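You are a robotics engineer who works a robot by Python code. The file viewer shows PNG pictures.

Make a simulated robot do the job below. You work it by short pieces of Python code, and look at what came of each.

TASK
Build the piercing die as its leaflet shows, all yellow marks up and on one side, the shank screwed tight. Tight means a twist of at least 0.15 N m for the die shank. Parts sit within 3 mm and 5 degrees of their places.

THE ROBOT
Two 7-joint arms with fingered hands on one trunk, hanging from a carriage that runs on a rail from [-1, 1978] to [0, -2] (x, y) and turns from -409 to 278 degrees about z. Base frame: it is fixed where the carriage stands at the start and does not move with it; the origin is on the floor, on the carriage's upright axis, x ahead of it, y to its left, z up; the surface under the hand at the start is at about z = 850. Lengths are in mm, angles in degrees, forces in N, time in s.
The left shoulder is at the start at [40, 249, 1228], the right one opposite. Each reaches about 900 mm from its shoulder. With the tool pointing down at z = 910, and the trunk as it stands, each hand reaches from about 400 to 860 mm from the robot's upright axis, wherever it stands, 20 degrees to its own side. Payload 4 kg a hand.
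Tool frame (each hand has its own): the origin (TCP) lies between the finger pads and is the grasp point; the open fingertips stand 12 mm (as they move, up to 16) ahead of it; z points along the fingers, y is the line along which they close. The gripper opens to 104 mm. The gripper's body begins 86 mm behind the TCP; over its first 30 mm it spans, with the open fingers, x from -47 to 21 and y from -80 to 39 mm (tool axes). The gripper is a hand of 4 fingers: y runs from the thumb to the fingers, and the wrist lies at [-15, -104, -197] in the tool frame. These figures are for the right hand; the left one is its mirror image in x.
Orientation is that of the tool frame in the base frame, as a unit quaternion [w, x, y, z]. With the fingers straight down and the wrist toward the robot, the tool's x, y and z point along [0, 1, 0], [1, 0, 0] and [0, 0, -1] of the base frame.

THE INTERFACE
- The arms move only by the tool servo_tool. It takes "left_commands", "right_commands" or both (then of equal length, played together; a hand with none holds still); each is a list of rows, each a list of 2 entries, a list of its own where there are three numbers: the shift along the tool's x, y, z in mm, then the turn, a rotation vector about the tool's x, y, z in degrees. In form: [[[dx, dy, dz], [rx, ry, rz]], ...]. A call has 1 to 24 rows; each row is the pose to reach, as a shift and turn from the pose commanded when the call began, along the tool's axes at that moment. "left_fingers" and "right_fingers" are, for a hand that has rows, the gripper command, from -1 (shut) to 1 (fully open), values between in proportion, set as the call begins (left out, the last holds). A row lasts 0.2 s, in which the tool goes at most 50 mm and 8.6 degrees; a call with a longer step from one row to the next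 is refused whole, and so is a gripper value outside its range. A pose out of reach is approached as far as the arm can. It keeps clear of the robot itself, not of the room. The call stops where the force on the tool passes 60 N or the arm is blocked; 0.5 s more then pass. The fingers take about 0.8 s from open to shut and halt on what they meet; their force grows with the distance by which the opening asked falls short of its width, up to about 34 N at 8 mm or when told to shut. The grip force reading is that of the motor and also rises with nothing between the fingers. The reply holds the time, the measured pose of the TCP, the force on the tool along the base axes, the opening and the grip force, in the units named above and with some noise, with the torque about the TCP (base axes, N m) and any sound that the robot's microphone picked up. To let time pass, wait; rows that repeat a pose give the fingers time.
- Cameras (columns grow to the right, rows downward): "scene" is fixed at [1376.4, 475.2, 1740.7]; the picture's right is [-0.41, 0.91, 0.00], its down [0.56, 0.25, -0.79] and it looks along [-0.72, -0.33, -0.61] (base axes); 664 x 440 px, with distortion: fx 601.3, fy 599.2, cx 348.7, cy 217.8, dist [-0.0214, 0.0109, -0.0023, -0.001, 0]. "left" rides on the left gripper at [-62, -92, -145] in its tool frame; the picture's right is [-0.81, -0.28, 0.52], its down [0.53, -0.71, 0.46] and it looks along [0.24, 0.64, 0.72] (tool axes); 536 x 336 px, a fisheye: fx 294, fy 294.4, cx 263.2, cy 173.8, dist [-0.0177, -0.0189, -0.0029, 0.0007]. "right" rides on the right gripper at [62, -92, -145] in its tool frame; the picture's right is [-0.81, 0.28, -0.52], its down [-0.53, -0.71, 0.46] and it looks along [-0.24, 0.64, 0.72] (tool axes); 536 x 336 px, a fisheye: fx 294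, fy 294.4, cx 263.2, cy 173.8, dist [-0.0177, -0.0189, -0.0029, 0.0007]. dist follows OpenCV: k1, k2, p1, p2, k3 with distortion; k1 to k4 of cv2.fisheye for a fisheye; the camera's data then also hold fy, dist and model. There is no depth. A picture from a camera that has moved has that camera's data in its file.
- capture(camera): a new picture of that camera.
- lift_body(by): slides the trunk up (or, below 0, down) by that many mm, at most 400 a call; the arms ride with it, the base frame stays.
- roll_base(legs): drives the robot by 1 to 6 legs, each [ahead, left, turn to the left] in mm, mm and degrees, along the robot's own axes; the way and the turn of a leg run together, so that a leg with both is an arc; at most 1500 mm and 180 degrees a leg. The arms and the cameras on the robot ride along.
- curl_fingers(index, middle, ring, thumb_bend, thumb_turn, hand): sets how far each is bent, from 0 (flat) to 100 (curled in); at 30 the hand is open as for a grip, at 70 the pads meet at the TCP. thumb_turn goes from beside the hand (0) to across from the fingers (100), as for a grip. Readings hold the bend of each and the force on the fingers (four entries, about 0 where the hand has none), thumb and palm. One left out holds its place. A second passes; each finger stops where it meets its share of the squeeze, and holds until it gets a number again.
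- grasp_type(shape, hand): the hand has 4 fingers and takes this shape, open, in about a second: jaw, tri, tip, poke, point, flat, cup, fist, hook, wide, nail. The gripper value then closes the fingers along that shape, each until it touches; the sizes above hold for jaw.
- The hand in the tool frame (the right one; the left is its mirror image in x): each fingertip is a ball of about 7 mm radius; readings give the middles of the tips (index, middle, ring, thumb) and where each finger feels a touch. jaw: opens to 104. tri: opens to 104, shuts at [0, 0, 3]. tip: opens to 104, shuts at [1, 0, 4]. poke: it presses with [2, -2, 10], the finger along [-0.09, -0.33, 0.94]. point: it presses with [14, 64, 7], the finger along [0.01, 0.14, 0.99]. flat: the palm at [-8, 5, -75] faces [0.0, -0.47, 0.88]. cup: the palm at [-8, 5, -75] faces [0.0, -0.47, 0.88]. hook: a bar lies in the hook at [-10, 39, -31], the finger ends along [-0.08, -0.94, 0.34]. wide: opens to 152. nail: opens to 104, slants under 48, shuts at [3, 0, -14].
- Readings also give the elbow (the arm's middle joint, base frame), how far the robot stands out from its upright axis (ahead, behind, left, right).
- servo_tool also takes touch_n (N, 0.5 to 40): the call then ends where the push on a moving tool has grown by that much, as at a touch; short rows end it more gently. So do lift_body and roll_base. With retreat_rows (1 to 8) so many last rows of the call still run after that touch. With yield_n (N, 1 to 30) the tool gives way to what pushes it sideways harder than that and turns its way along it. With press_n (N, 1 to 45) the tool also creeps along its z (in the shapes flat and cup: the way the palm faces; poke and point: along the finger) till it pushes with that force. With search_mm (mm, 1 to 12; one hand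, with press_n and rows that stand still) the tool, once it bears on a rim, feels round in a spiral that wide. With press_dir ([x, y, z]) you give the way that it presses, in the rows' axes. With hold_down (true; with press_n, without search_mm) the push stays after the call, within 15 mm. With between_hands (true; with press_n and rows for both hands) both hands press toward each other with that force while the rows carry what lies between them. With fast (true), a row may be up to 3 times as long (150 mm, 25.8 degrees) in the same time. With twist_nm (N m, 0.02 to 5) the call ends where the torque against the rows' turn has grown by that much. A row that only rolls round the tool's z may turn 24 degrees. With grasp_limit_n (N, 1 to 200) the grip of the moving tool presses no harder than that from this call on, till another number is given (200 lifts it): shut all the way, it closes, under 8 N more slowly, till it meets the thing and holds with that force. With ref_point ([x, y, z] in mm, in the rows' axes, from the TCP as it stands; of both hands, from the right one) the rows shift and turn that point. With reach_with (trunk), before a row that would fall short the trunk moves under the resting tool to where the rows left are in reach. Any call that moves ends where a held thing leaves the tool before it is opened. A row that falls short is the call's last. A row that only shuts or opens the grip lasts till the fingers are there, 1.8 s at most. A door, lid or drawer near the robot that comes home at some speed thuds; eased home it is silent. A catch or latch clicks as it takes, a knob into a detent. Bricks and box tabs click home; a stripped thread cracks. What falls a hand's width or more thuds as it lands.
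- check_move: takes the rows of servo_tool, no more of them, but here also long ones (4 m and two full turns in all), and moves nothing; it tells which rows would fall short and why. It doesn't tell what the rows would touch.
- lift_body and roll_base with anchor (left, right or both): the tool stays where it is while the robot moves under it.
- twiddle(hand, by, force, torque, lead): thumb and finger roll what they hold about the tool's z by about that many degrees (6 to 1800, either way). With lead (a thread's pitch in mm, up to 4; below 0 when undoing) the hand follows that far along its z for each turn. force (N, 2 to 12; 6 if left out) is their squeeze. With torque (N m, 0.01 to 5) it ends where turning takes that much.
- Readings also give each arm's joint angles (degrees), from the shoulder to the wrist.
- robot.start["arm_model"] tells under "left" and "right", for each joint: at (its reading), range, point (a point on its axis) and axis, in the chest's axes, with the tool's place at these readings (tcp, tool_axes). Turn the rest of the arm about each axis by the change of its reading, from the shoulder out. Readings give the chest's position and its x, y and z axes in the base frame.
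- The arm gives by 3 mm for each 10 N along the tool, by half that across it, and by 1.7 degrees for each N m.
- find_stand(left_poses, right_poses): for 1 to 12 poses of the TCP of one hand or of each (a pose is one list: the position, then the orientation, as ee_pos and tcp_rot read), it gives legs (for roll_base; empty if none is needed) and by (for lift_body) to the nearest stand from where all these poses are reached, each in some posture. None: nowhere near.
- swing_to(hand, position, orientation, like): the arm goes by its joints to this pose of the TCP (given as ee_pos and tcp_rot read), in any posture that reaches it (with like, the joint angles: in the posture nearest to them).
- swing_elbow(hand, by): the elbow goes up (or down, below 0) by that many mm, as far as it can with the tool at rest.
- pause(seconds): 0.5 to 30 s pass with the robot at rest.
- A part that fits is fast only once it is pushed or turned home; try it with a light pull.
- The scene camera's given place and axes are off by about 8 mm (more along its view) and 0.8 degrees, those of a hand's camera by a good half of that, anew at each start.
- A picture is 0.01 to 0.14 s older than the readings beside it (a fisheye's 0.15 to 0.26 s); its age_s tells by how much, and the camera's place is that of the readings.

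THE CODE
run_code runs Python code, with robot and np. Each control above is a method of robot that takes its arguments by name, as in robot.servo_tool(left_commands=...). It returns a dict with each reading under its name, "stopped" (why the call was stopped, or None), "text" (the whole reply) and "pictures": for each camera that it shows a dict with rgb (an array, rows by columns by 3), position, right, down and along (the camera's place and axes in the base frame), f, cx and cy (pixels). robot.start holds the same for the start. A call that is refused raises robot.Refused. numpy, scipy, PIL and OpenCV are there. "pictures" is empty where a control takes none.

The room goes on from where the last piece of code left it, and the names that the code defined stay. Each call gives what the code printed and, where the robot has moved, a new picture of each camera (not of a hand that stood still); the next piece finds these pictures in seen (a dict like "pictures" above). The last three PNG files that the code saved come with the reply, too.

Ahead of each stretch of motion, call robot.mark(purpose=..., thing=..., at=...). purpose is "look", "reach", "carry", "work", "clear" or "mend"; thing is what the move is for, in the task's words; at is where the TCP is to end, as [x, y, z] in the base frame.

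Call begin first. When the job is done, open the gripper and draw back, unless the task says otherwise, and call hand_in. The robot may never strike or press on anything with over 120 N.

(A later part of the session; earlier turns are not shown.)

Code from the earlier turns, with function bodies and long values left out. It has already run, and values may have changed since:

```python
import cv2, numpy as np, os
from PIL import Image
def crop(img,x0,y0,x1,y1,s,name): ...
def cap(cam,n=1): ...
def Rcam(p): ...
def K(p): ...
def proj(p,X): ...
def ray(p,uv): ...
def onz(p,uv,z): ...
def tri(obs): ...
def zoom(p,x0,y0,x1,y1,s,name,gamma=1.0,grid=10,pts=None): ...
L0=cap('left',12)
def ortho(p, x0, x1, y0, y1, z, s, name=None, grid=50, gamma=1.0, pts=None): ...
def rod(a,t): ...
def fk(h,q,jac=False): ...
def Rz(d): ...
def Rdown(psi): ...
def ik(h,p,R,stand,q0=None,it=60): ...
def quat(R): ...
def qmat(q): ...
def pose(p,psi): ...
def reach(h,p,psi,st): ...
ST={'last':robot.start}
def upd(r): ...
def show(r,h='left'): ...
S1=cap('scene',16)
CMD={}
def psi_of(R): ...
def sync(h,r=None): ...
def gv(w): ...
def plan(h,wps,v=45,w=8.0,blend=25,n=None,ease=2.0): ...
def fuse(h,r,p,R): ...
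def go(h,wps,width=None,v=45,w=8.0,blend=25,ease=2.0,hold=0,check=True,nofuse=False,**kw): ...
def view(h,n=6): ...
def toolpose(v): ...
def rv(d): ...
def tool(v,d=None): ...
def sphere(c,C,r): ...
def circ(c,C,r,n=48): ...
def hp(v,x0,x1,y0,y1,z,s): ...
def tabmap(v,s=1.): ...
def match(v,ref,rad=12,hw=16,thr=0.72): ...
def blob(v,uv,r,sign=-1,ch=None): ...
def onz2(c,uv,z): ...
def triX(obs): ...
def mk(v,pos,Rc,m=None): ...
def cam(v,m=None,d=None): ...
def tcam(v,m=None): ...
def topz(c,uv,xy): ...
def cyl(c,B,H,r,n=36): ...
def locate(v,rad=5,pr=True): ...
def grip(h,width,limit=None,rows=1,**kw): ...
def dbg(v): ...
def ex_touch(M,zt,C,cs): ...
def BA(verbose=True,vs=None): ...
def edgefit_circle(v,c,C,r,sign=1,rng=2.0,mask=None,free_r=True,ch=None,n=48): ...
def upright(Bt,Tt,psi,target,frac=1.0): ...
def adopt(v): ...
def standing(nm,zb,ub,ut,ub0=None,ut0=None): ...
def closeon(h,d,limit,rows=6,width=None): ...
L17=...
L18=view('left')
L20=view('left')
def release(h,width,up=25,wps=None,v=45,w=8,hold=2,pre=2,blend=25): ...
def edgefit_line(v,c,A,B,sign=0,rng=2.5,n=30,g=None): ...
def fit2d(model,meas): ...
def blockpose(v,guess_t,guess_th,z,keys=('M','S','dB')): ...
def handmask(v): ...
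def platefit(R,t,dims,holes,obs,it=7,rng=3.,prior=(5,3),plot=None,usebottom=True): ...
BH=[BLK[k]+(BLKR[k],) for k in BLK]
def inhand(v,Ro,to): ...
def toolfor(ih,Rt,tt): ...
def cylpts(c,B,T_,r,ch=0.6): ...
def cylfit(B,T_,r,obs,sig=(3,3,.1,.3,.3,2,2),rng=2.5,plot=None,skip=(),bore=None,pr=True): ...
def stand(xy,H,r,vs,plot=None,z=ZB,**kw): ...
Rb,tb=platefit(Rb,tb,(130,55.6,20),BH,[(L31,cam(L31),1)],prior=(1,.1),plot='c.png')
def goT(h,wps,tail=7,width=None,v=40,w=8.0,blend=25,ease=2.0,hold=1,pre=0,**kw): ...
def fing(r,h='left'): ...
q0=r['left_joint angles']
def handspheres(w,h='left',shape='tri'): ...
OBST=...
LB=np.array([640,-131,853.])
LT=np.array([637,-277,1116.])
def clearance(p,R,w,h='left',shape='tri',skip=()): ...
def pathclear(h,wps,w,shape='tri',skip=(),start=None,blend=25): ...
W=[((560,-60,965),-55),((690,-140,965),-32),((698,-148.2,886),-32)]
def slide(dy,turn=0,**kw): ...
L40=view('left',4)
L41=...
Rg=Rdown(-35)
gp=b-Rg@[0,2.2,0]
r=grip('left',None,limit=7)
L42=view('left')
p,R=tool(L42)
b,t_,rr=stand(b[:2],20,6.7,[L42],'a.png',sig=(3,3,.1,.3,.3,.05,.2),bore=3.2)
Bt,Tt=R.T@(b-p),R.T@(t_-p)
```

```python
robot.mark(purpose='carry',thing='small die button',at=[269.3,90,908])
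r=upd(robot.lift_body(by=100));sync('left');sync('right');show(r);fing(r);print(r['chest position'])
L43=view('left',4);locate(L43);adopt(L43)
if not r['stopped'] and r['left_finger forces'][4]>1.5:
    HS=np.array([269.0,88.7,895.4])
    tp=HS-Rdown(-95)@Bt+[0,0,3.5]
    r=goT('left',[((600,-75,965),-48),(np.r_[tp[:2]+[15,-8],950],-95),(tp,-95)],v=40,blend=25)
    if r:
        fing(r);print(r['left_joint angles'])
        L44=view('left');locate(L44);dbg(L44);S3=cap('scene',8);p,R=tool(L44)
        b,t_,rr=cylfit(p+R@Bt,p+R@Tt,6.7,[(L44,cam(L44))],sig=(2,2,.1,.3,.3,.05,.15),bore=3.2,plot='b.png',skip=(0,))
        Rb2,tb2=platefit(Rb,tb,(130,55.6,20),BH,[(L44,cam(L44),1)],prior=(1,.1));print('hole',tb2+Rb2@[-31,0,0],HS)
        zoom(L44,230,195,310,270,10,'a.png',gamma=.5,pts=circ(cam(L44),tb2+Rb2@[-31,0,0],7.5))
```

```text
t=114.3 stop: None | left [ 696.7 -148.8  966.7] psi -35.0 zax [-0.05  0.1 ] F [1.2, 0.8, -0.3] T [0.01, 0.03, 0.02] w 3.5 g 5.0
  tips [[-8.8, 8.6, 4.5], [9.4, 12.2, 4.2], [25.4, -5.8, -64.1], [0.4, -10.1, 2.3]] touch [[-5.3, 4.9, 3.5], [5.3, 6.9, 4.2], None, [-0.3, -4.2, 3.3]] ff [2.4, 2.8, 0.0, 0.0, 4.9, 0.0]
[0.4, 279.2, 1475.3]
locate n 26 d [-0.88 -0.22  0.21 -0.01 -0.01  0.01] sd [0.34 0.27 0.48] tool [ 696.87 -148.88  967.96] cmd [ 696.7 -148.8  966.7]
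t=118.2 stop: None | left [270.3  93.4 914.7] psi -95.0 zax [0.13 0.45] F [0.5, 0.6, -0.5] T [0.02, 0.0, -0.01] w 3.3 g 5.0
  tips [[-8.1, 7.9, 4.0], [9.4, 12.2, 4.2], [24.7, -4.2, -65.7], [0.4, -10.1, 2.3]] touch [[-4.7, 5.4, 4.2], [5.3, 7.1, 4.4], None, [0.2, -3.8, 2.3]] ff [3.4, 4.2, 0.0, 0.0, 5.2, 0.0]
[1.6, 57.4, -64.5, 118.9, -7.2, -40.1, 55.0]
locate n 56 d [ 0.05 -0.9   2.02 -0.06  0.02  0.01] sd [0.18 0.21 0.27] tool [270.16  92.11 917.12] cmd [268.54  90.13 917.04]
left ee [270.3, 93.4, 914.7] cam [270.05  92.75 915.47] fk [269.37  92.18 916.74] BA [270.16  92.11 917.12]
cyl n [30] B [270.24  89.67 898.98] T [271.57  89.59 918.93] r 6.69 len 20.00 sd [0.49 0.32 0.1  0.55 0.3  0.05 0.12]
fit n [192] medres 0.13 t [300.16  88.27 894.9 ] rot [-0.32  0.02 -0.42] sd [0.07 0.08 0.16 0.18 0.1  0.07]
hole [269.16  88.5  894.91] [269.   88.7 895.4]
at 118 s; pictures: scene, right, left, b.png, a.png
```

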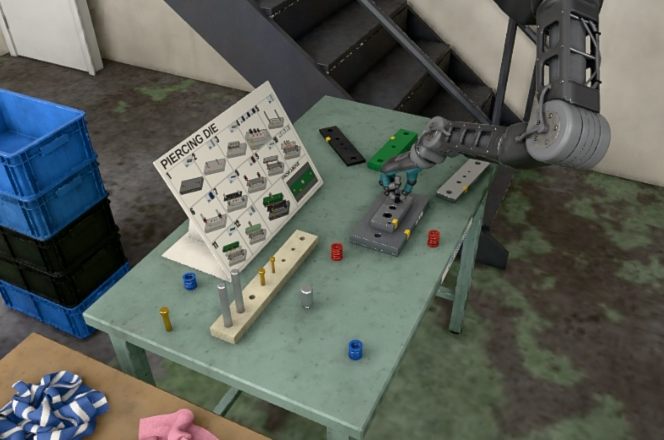

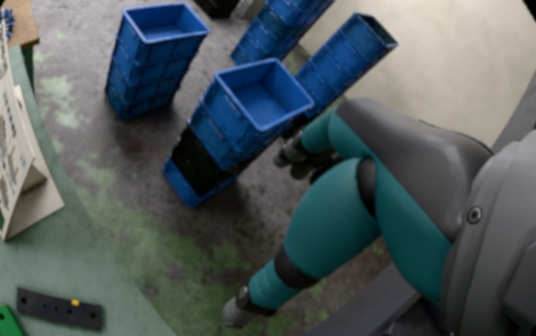

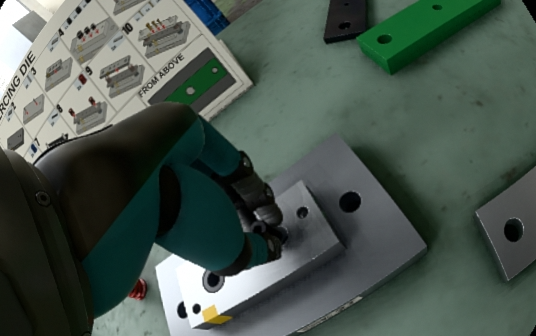

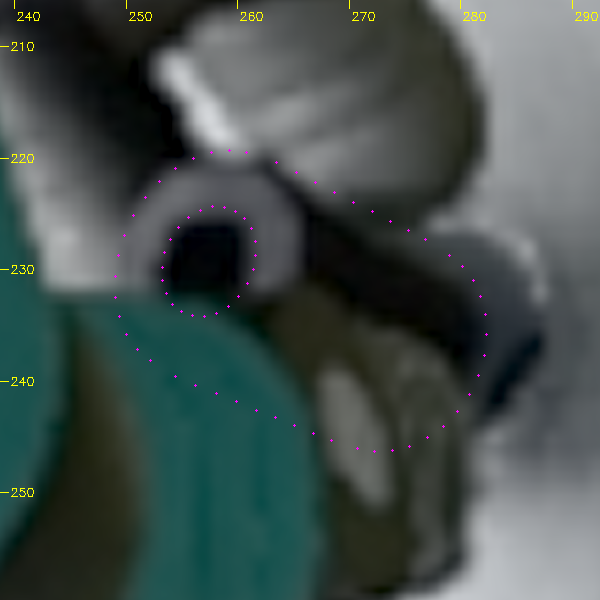

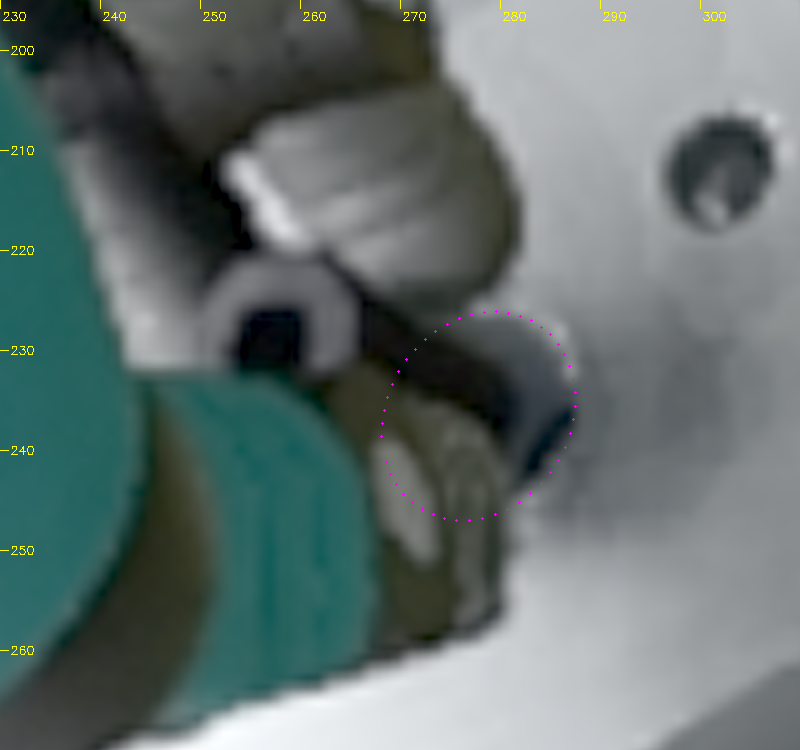

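```python
b2,t2,rr=cylfit(np.r_[271.2,90,899],np.r_[271.5,89.7,919],6.3,[(L44,cam(L44)),(S3,cam(S3))],sig=(2,2,.1,1,1,.05,.15),bore=2.9,plot='a.png',rng=1.5)
```

```text
cyl n [29, 50] B [274.55  91.48 898.91] T [271.5   88.91 918.52] r 6.84 len 20.01 sd [0.68 0.44 0.15 0.74 0.63 0.05 0.14]
at 118 s; pictures: a.png
```

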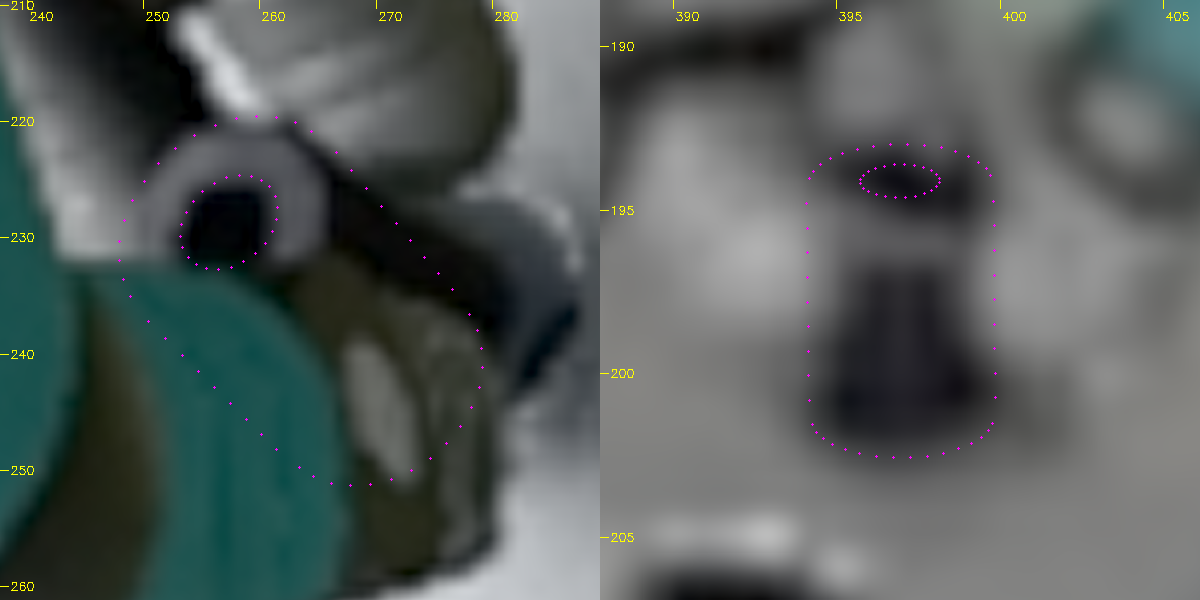

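```python
c=cam(L44);print(tri([(c,(273.2,237.8)),(cam(S3),(397.1,200.5))]),onz(c,(273.2,237.8),899.2),onz(c,(257.4,229),919),onz(cam(S3),(397.1,200.5),899.2))
b=onz(c,(273.2,237.8),899.2);Bt=R.T@(b-p)
hs=tb2+Rb2@[-31,0,0];d=hs-b;d[2]=0;d+=[0.1,0.2,0];print(d)
adopt(L44)
r=go('left',[(p+d+[0,0,-1.5],R),(np.r_[(p+d)[:2],908.3],R)],v=2.2,blend=.4,touch_n=3,nofuse=True,hold=1,ease=1.3)
fing(r)
L45=view('left');locate(L45);p,R=tool(L45);print(p+R@Bt)
zoom(L45,230,195,310,270,10,'a.png',gamma=.5,pts=circ(cam(L45),hs,7.5));
```

```text
(array([270.98,  90.17, 899.33]), [0.31, 0.09]) [271.04  89.86 899.2 ] [271.3   89.74 919.  ] [270.96  90.34 899.2 ]
[-1.78 -1.16  0.  ]
t=119.9 stop: None | left [269.2  89.7 907.6] psi -95.0 zax [0.13 0.45] F [-1.0, -0.9, -0.2] T [0.01, 0.01, -0.01] w 3.3 g 5.2
  tips [[-8.1, 7.9, 4.0], [9.4, 12.2, 4.2], [24.7, -4.2, -65.7], [0.5, -9.4, 3.3]] touch [[-4.6, 4.8, 4.4], [5.3, 7.1, 3.7], None, [-0.3, -4.9, 4.4]] ff [2.9, 4.2, 0.1, 0.0, 5.0, 0.1]
locate n 54 d [-0.53 -0.12 -0.03 -0.03  0.02 -0.01] sd [0.19 0.22 0.27] tool [268.39  90.37 907.82] cmd [268.38  90.95 908.3 ]
[269.27  88.12 889.9 ]
at 120 s; pictures: scene, left, a.png
```

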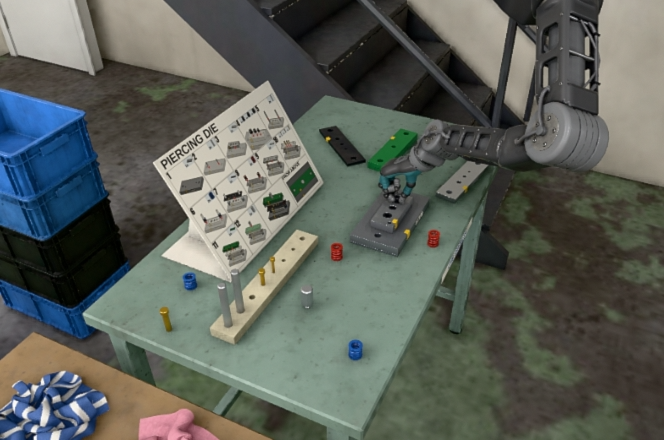

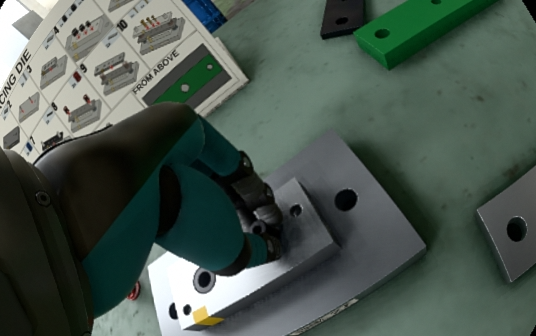

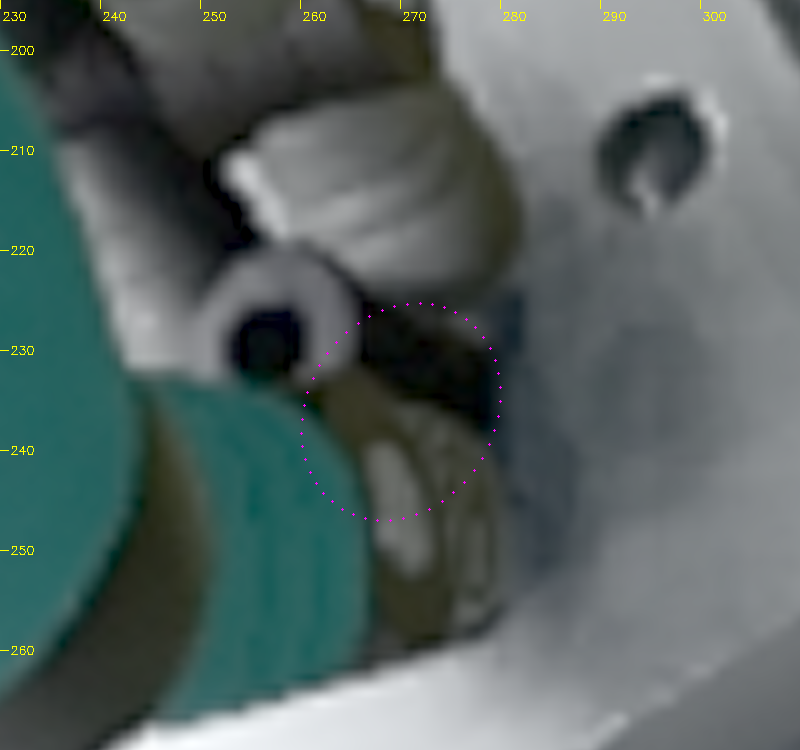

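```python
robot.mark(purpose='clear',thing='small die button',at=[268.4,90.4,935])
adopt(L45)
r=release('left',30,up=27,v=18,hold=0)
L46=view('left',4);locate(L46);S3=cap('scene',10)
zoom(L46,230,170,380,280,6,'a.png',gamma=.6,pts=circ(cam(L46),hs,3))
for v in (L17,L18,L20): print('holeA',edgefit_circle(v,cam(v),(386,87.7,875),8.4))
P1=cylfit((719,-69.5,872.5),(719,-69.5,979.7),8,[(S3,cam(S3))],sig=(2,2,.1,1,1,1,1),skip=(0,),plot='b.png')
P2=cylfit((761,-70.5,872.5),(761,-70.5,979.7),8,[(S3,cam(S3))],sig=(2,2,.1,1,1,1,1),skip=(0,))
for g in ((718.7,-68.5),(761,-69.7)): cylfit(g+(872.5,),g+(979.7,),8,[(L0,cam(L0)),(S1,cam(S1))],sig=(2,2,.1,1,1,1,1),skip=(0,))
```

```text
t=122.4 stop: None | left [269.4  90.3 935.8] psi -95.0 zax [0.13 0.45] F [-0.9, 0.8, -0.4] T [0.01, 0.0, 0.0] w 30.3 g 0.1
locate n 56 d [-0.15 -0.71 -0.76 -0.05  0.06 -0.01] sd [0.2  0.17 0.2 ] tool [268.87  89.86 935.5 ] cmd [268.39  90.37 934.82]
holeA (array([385.79,  87.71, 875.  ]), np.float64(8.58633309306293), 0.1761270512729973)
holeA (array([385.44,  87.53, 875.  ]), np.float64(8.569550132360336), 0.2179146294317016)
holeA (array([385.61,  87.43, 875.  ]), np.float64(8.5405719467728), 0.24069888990986527)
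cyl n [34] B [718.91 -68.85 872.5 ] T [718.98 -68.84 979.61] r 8.01 len 107.11 sd [0.96 0.81 0.1  0.77 0.68 0.91 0.17]
cyl n [34] B [761.18 -69.   872.5 ] T [761.93 -69.38 979.44] r 7.81 len 106.95 sd [1.05 0.91 0.1  0.95 0.83 0.96 0.19]
cyl n [34, 34] B [718.49 -68.05 872.5 ] T [718.35 -68.15 979.64] r 7.75 len 107.14 sd [0.33 0.3  0.1  0.44 0.43 0.31 0.12]
cyl n [34, 33] B [760.31 -69.21 872.49] T [760.8  -69.45 978.83] r 7.68 len 106.34 sd [0.37 0.31 0.1  0.5  0.46 0.32 0.13]
at 122 s; pictures: scene, left, a.png, b.png
```

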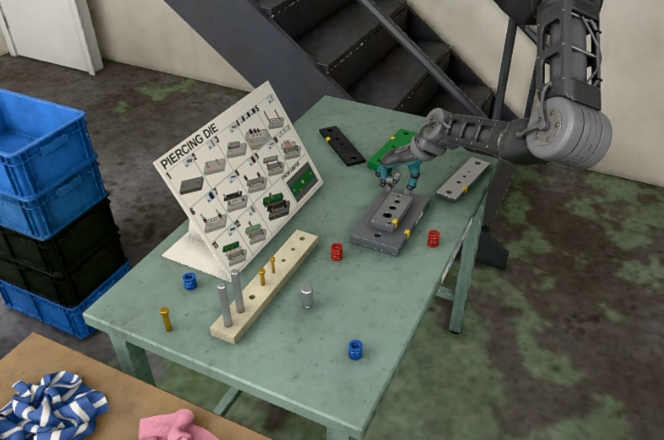

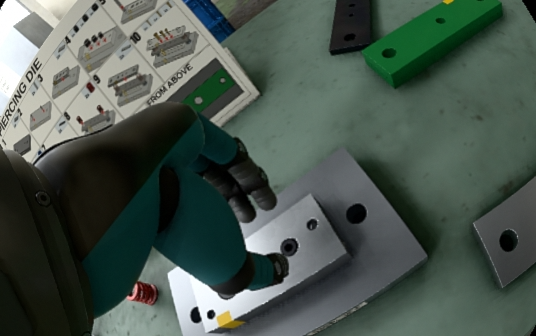

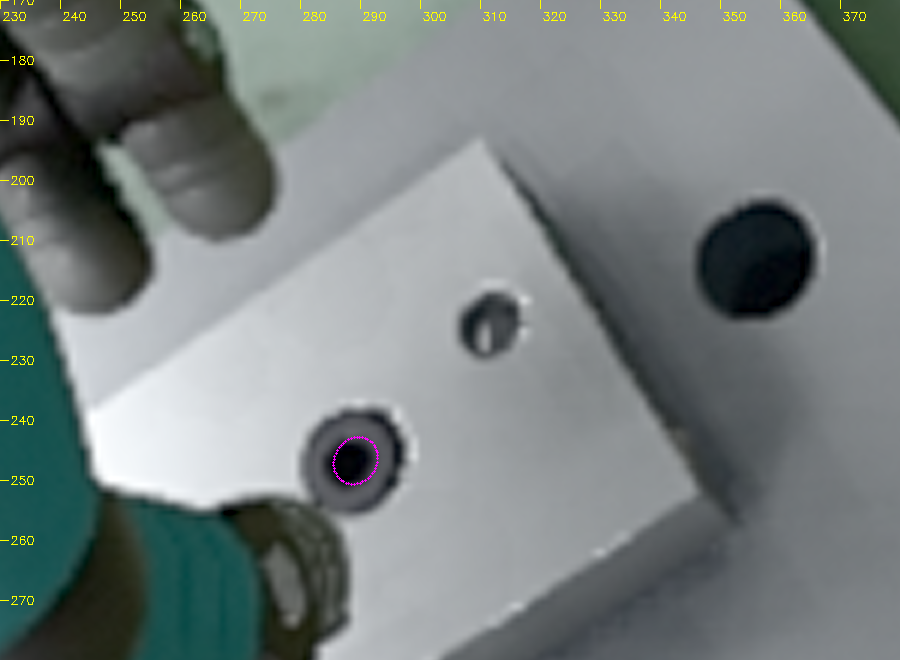

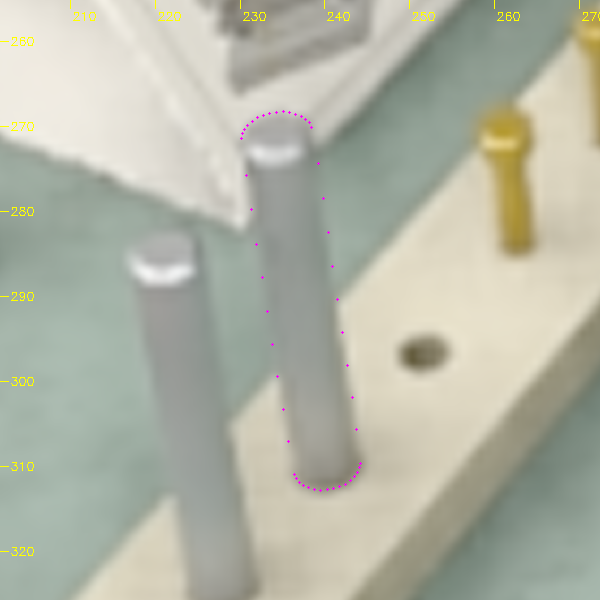

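```python
robot.mark(purpose='reach',thing='first guide pillar',at=[718,-67,972])
adopt(L46);Rg=Rdown(-60)
gp=np.array([719,-68.8,0])-Rg@[0,1.8,0]
r=goT('left',[((330,70,985),-90),(np.r_[gp[:2]+[-15,5],1020],-60),(np.r_[gp[:2],996],-60)],width=34,v=45)
L47=view('left');locate(L47);dbg(L47);S3=cap('scene',6)
P1=cylfit((719,-68.8,872.5),(719,-68.8,979.7),7.9,[(L47,cam(L47)),(S3,cam(S3))],sig=(2,2,.1,2,2,.3,.3),plot='a.png')
```

```text
t=126.1 stop: None | left [716.3 -66.6 995.5] psi -60.2 zax [ 0.14 -0.08] F [-0.9, 0.9, 0.2] T [-0.01, 0.02, -0.01] w 33.3 g 0.0
locate n 50 d [ 0.05 -0.39  0.83  0.04 -0.03 -0.06] sd [0.26 0.24 0.34] tool [716.17 -67.3  996.88] cmd [718.1  -67.24 996.  ]
left ee [716.3, -66.6, 995.5] cam [715.87 -67.09 996.51] fk [716.59 -66.77 996.22] BA [716.17 -67.3  996.88]
cyl n [48, 49] B [718.44 -68.43 871.89] T [718.92 -68.73 979.15] r 8.04 len 107.27 sd [0.18 0.15 0.27 0.26 0.22 0.27 0.08]
at 126 s; pictures: scene, left, a.png
```

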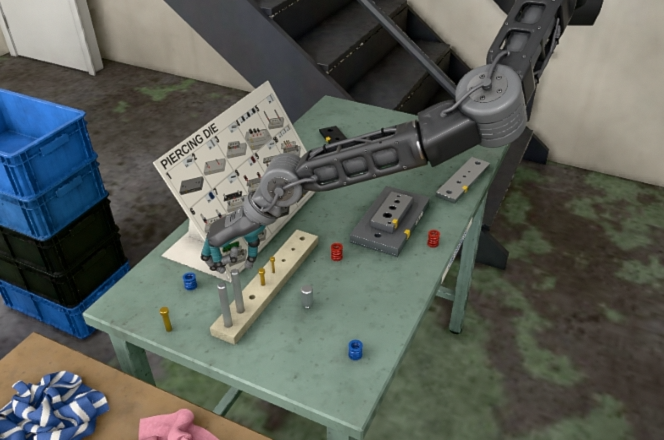

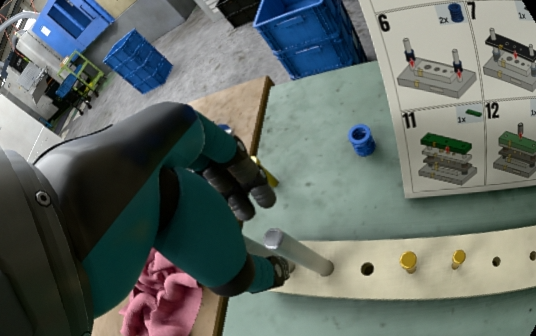

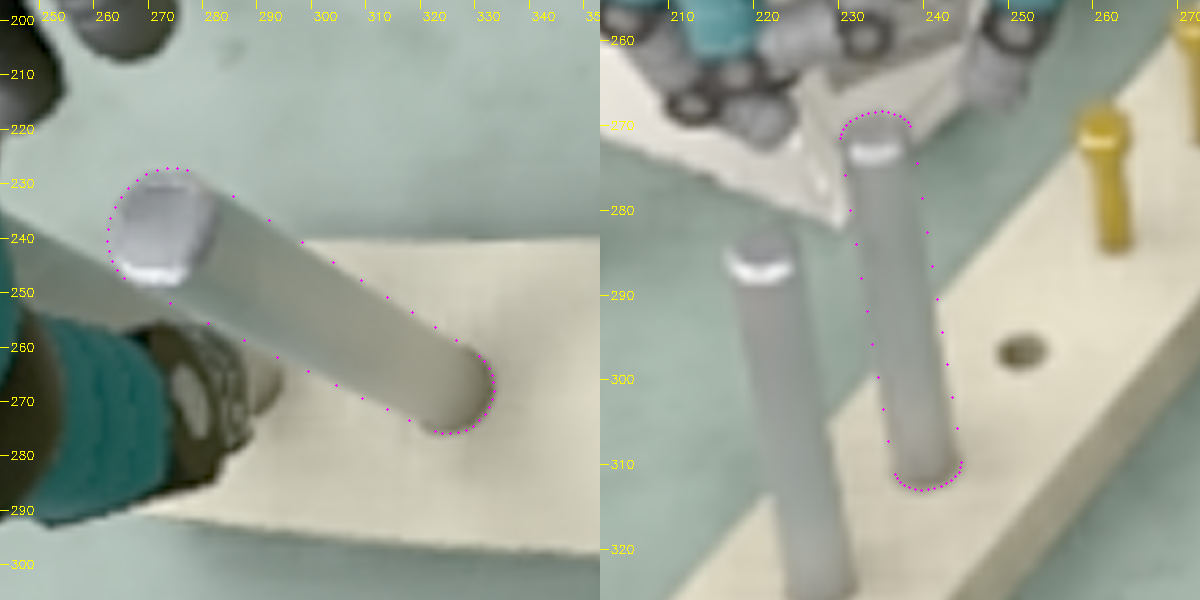

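```python
CMD['left']['p']=tool(L47)[0]+[.5,0,-.3];CMD['left']['R']=tool(L47)[1]
gp=P1[1]-Rg@[0,1.8,0];gp[2]=972
r=go('left',[(gp,Rg)],v=10,nofuse=True,width=26)
r=grip('left',None,limit=12);fing(r)
ff=r['left_finger forces']
L48=view('left');locate(L48);p,R=tool(L48)
if ff[4]>2 and ff[0]+ff[1]>2:
    robot.mark(purpose='carry',thing='first guide pillar',at=[216,90,975])
    adopt(L48)
    r=go('left',[(p+[0,0,32],Rg)],v=10,nofuse=True,hold=1);fing(r)
    L49=view('left');locate(L49);S3=cap('scene',6);p,R=tool(L49)
    zoom(L49,240,200,360,300,7,'a.png',gamma=.8);zoom(S3,215,245,265,320,10,'b.png',gamma=.8,grid=5)
```

```text
t=127.5 stop: None | left [718.2 -68.5 970.5] psi -60.2 zax [ 0.14 -0.08] F [-0.2, -0.2, -0.2] T [0.03, -0.01, -0.03] w 25.3 g 0.1
t=128.7 stop: None | left [718.4 -68.1 970.5] psi -60.2 zax [ 0.14 -0.08] F [-0.1, 0.6, -0.5] T [0.02, -0.04, 0.0] w 5.7 g 11.4
  tips [[-8.8, 10.5, 3.7], [8.8, 11.1, 3.7], [24.8, -7.4, -56.6], [-0.4, -11.8, 3.0]] ff [4.7, 5.3, 0.0, 0.0, 8.9, 0.1]
  tips [[-8.8, 10.5, 3.7], [8.8, 11.1, 3.7], [24.8, -7.4, -56.6], [-0.4, -11.8, 3.0]] touch [[-6.4, 6.1, 4.5], [5.3, 7.6, 4.1], None, [0.3, -5.8, 3.8]] ff [4.7, 5.3, 0.0, 0.0, 8.9, 0.1]
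locate n 43 d [ 0.24 -0.22  1.33 -0.02 -0.03  0.  ] sd [0.25 0.24 0.31] tool [718.18 -68.07 972.22] cmd [718.02 -67.17 972.  ]
t=130.2 stop: None | left [ 717.1  -67.9 1004.1] psi -60.0 zax [-0.25  0.05] F [0.0, 0.7, -2.2] T [-0.01, 0.05, -0.03] w 5.6 g 11.8
  tips [[-10.0, 10.1, 4.0], [8.8, 11.1, 3.7], [24.3, -5.1, -64.9], [0.3, -11.0, 3.6]] touch [[-6.6, 5.8, 4.5], [5.6, 8.0, 4.0], None, [-0.3, -6.3, 2.4]] ff [6.0, 6.5, 0.1, 0.0, 10.9, 0.1]
locate n 45 d [ 0.06  0.81 -0.57  0.04 -0.02  0.03] sd [0.27 0.25 0.34] tool [ 717.34  -67.38 1003.71] cmd [ 718.18  -68.07 1004.22]
at 130 s; pictures: scene, left, a.png, b.png
```

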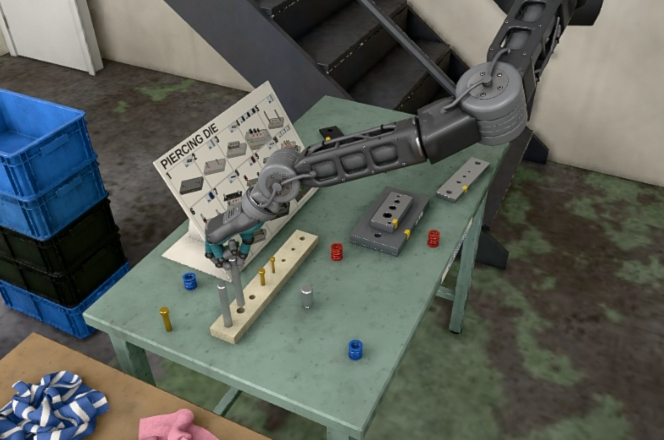

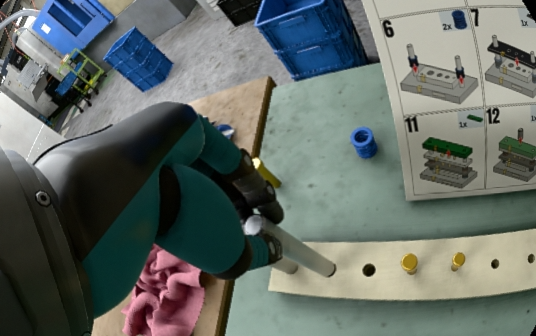

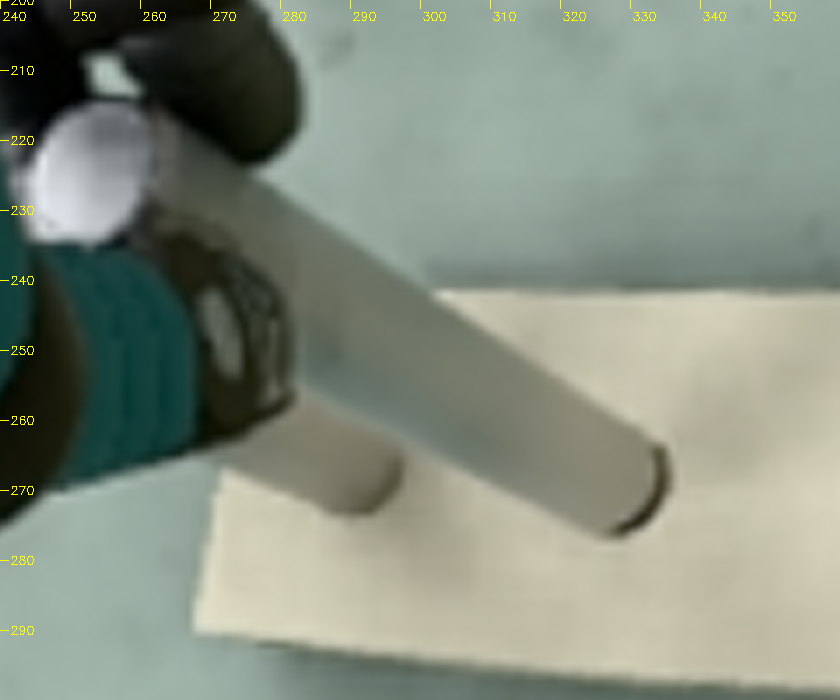

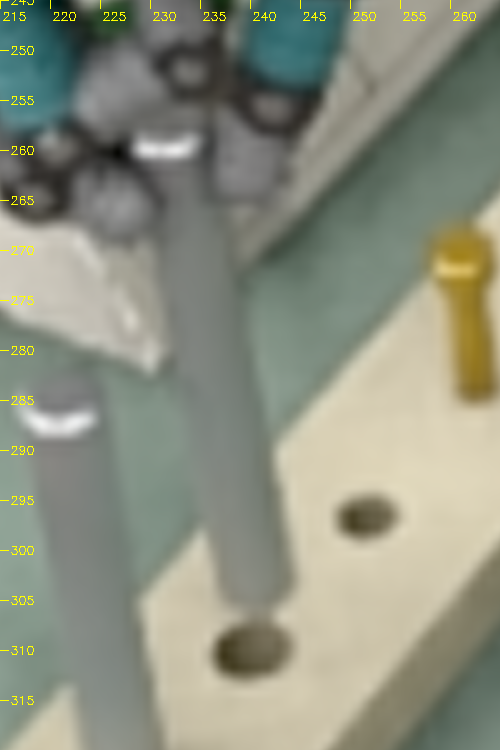

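```python
b,t_,rr=cylfit((719,-66,888.5),(718,-68,1010.5),7.9,[(L49,cam(L49)),(S3,cam(S3))],sig=(3,3,3,3,3,3,.2),plot='a.png')
Bt,Tt=R.T@(b-p),R.T@(t_-p);print(Bt,Tt)
PB=np.array([215.75,88.05,875.4]);PA=np.array([385.8,87.6,875.4])
adopt(L49)
pt,Rt=upright(Bt,Tt,-95,PB+[0,0,5])
zc=Bt[2]
r=goT('left',[(np.r_[716,-66,928+zc],-60),(np.r_[520,-5,925+zc],-75),(np.r_[pt[:2]+[8,-22],906+zc],Rt),(np.r_[pt[:2],900+zc],Rt),(pt,Rt)],v=40,blend=25)
if r:
    fing(r);print(r['left_joint angles'])
    L50=view('left');locate(L50);dbg(L50);S3=cap('scene',8);p,R=tool(L50)
    b,t_,rr=cylfit(p+R@Bt,p+R@Tt,7.9,[(L50,cam(L50)),(S3,cam(S3))],sig=(3,3,.2,3,3,.1,.2),plot='b.png',skip=(0,))
```

```text
cyl n [40, 50] B [716.14 -67.04 885.98] T [ 718.29  -69.19 1011.48] r 7.86 len 125.54 sd [0.2  0.15 0.51 0.29 0.27 0.6  0.1 ]
[ -0.55  -0.55 117.73] [-0.11  2.01 -7.78]
t=134.7 stop: None | left [215.8  91.8 997.4] psi -95.0 zax [-0.16 -1.03] F [-0.5, -0.6, -2.7] T [0.01, 0.0, 0.01] w 5.7 g 12.4
  tips [[-8.6, 9.9, 4.1], [8.8, 11.1, 3.7], [24.8, -4.4, -65.6], [0.3, -11.0, 3.6]] touch [[-5.9, 7.0, 3.5], [5.1, 7.9, 4.6], None, [0.0, -6.8, 3.2]] ff [8.3, 8.2, 0.0, 0.0, 11.7, 0.0]
[6.6, 58.1, -70.1, 134.2, -7.9, -55.1, 56.9]
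locate n 65 d [ 1.81  0.37  0.67 -0.02 -0.03 -0.02] sd [0.18 0.22 0.29] tool [217.5   91.58 998.28] cmd [216.04  89.89 998.12]
left ee [215.8, 91.8, 997.4] cam [215.61  90.54 997.9 ] fk [216.53  91.45 999.37] BA [217.5   91.58 998.28]
cyl n [23, 34] B [215.39  91.5  880.66] T [ 218.27   90.7  1006.18] r 7.99 len 125.56 sd [0.31 0.44 0.19 0.48 0.56 0.1  0.09]
at 135 s; pictures: scene, left, a.png, b.png
```

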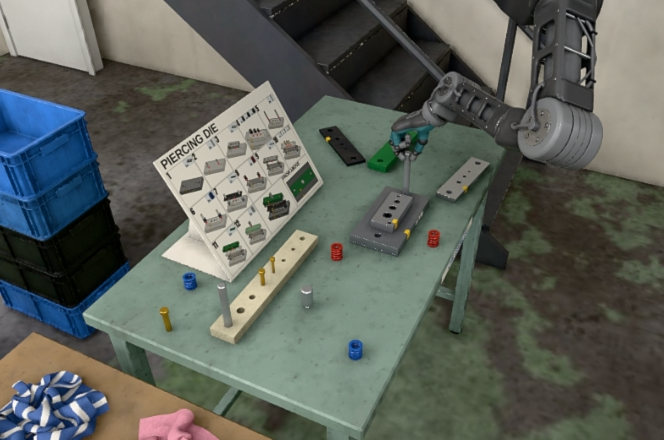

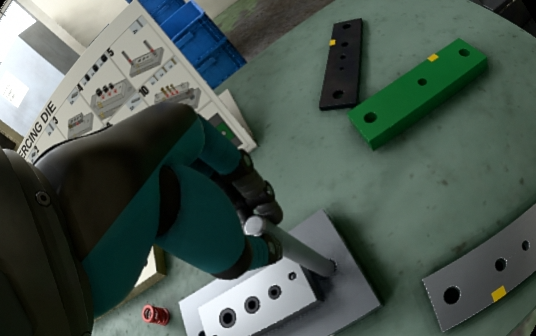

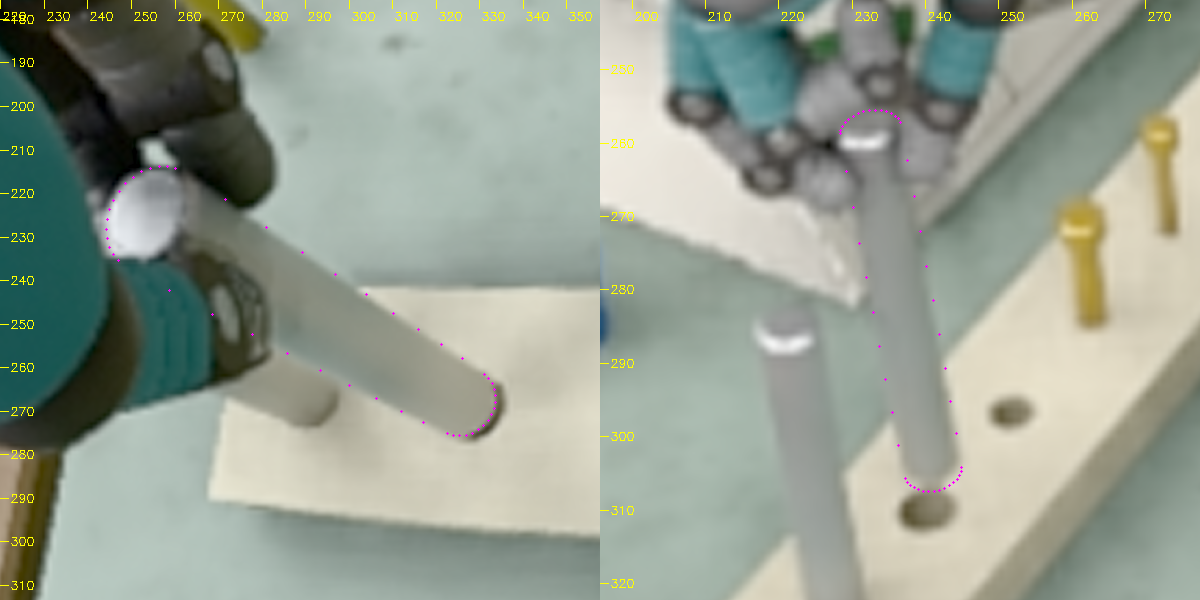

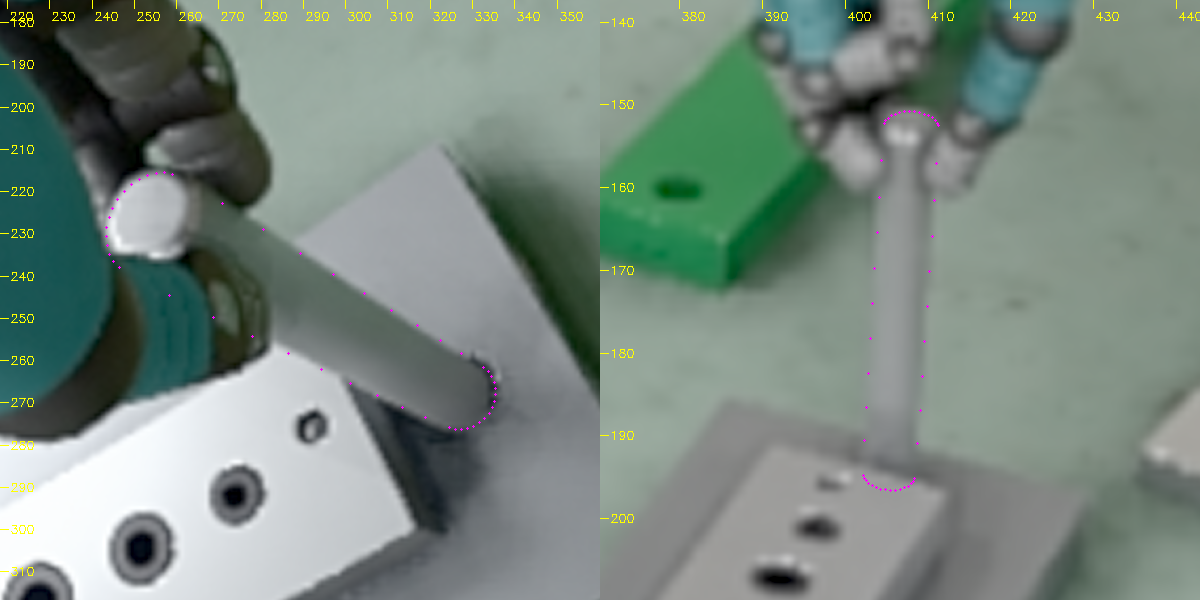

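```python
B0,T0=p+R@Bt,p+R@Tt;print(B0,T0)
c=cam(L50);cs=cam(S3)
b1,t1,_=cylfit(B0,T0,7.9,[(L50,c)],sig=(3,3,.05,3,3,.05,.1),rng=1.3)
b2,t2,_=cylfit(B0,T0,7.9,[(S3,cs)],sig=(3,3,.05,3,3,.05,.2),skip=(0,1))
print('lateral scene',(b2-B0)@cs['right'],(t2-T0)@cs['right'])
a1=zoom(L50,305,245,345,290,16,None,gamma=.7,grid=5,pts=np.vstack([cyl(c,B0,T0,7.9),circ(c,PB,9)]))
a2=zoom(S3,392,150,418,200,14.4,None,gamma=.9,grid=5,pts=np.vstack([cyl(cs,B0,T0,7.9,12)[::3]]))
a3=zoom(L49,305,245,345,290,16,None,gamma=.7,grid=5)
Image.fromarray(np.hstack([a1,a3,a2[:720]])).save('a.png')
Rb2,tb2=platefit(Rb,tb,(130,55.6,20),BH,[(L50,cam(L50),1)],prior=(1,.1))
```

```text
[216.66  90.07 880.56] [ 217.24   89.72 1006.1 ]
cyl n [37] B [216.62  90.68 880.56] T [ 217.45   90.17 1006.1 ] r 7.96 len 125.54 sd [0.22 0.33 0.05 0.3  0.45 0.05 0.08]
cyl n [18] B [216.01  92.15 880.56] T [ 217.19   89.64 1006.07] r 7.87 len 125.54 sd [3.   1.17 0.05 2.99 1.42 0.05 0.16]
lateral scene 2.1536437048933452 -0.051658690488546676
fit n [224] medres 0.14 t [300.21  88.09 895.32] rot [-0.26  0.04 -0.59] sd [0.16 0.13 0.31 0.17 0.11 0.08]
at 135 s; pictures: a.png
```

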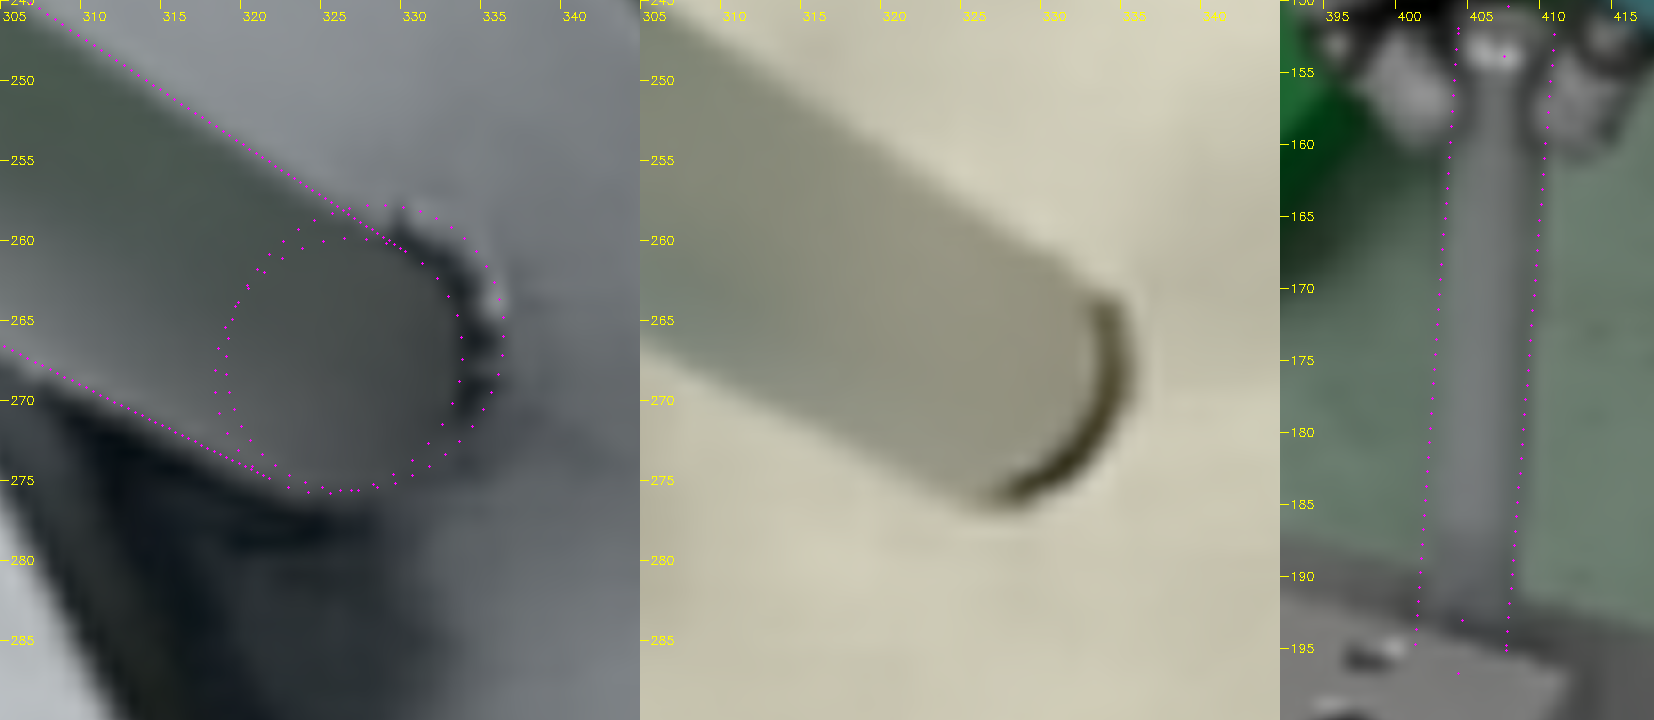

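```python
adopt(L50);d=PB-np.array([216.55,90.85,880.6]);d[2]=0
Bt=R.T@(np.array([216.55,90.85,880.56])-p)
r=go('left',[(p+d+[0,0,-2.5],R),(p+d+[0,0,-31],R)],v=3,blend=.5,touch_n=4,nofuse=True,hold=1,ease=1.3)
fing(r)
L51=view('left');locate(L51);p,R=tool(L51);print(p+R@Bt)
c=cam(L51);zoom(L51,295,235,345,290,16,'a.png',gamma=.7,grid=5,pts=np.vstack([cyl(c,p+R@Bt,p+R@Tt,7.9),circ(c,PB,9)]));
```

```text
t=137.5 stop: stopped in row 12 (left hand): the force on the tool changed by as much as was asked; the commanded pose now lies on the row's line, as far along as the tool got | left [215.1  87.2 971.8] psi -95.0 zax [-0.16 -1.03] F [0.0, -0.5, -0.6] T [0.01, -0.01, -0.03] w 5.3 g 11.6
  tips [[-8.6, 9.9, 4.1], [8.8, 11.1, 3.7], [24.8, -4.4, -65.6], [0.3, -11.0, 3.6]] touch [[-5.4, 6.1, 4.6], [5.4, 8.4, 4.7], None, [0.2, -6.4, 3.0]] ff [8.5, 8.5, 0.1, 0.0, 12.1, 0.1]
locate n 56 d [ 1.14  0.78 -0.04 -0.   -0.01 -0.02] sd [0.16 0.21 0.29] tool [216.91  88.2  972.4 ] cmd [215.1  87.2 971.8]
[216.    87.37 854.68]
at 138 s; pictures: scene, left, a.png
```

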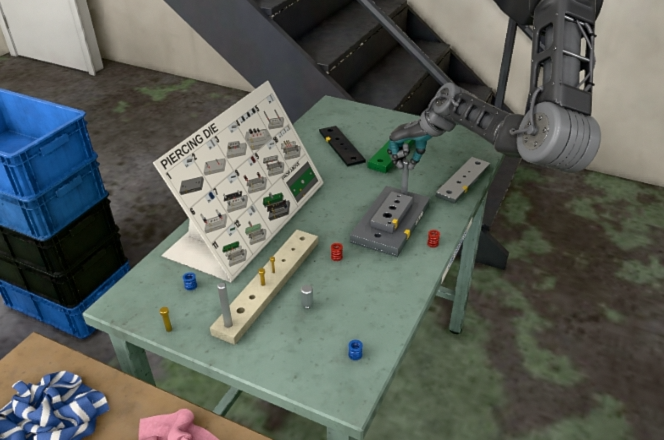

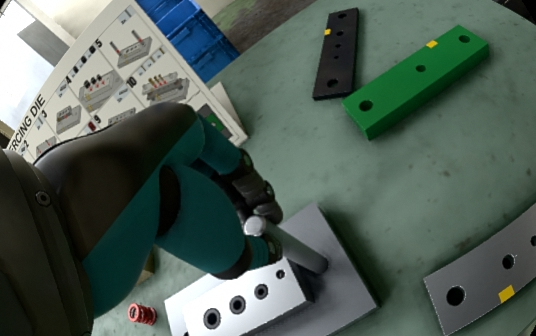

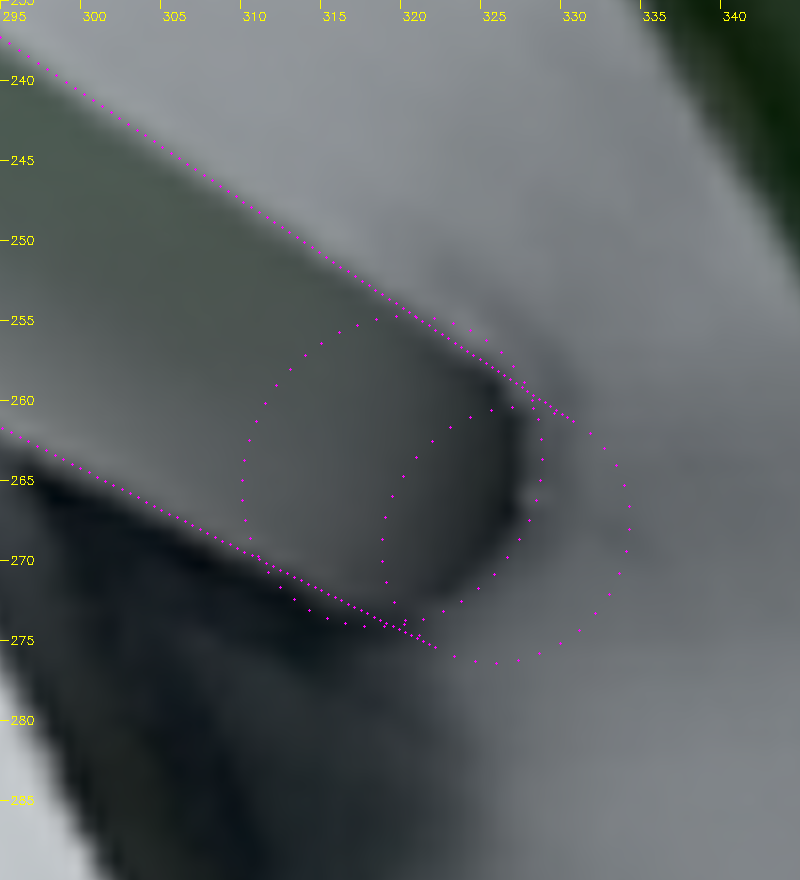

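```python
robot.mark(purpose='clear',thing='first guide pillar',at=[217,88,1003])
adopt(L51)
r=release('left',34,up=31,v=18,hold=0)
robot.mark(purpose='reach',thing='second guide pillar',at=[760.5,-68,972])
Rg=Rdown(-55);gp=np.array([761.6,-69.6,0])-Rg@[0,1.8,0]
r=goT('left',[(np.r_[gp[:2]+[-15,5],1018],-55),(np.r_[gp[:2],996],-55)],width=34,v=47)
if r:
    print(r['left_joint angles'])
    L52=view('left');locate(L52);dbg(L52);S3=cap('scene',6)
    P2=cylfit((761,-69.4,872.3),(761.6,-69.6,979.4),7.9,[(L52,cam(L52)),(S3,cam(S3))],sig=(2,2,.1,2,2,.3,.3),plot='a.png')
```

```text
t=140.0 stop: None | left [ 216.3   87.7 1003.2] psi -95.0 zax [-0.05 -1.03] F [-0.1, 0.1, -0.2] T [0.01, -0.02, 0.02] w 34.9 g 0.0
t=144.1 stop: None | left [759.2 -68.4 999.4] psi -55.0 zax [0.07 0.14] F [-0.5, -0.4, 0.9] T [0.03, -0.02, -0.03] w 34.9 g 0.0
[43.5, 50.8, -55.2, 51.8, 63.8, -33.5, 9.9]
locate n 59 d [ 0.12 -0.18  0.49 -0.   -0.03 -0.02] sd [0.25 0.22 0.35] tool [ 759.55  -68.63 1000.07] cmd [760.57 -68.13 996.  ]
left ee [759.2, -68.4, 999.4] cam [759.53 -68.37 999.64] fk [ 760.57  -68.45 1001.39] BA [ 759.55  -68.63 1000.07]
cyl n [47, 50] B [760.39 -69.18 871.52] T [761.53 -69.33 978.57] r 7.93 len 107.06 sd [0.18 0.14 0.27 0.26 0.23 0.26 0.07]
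at 144 s; pictures: scene, left, a.png
```

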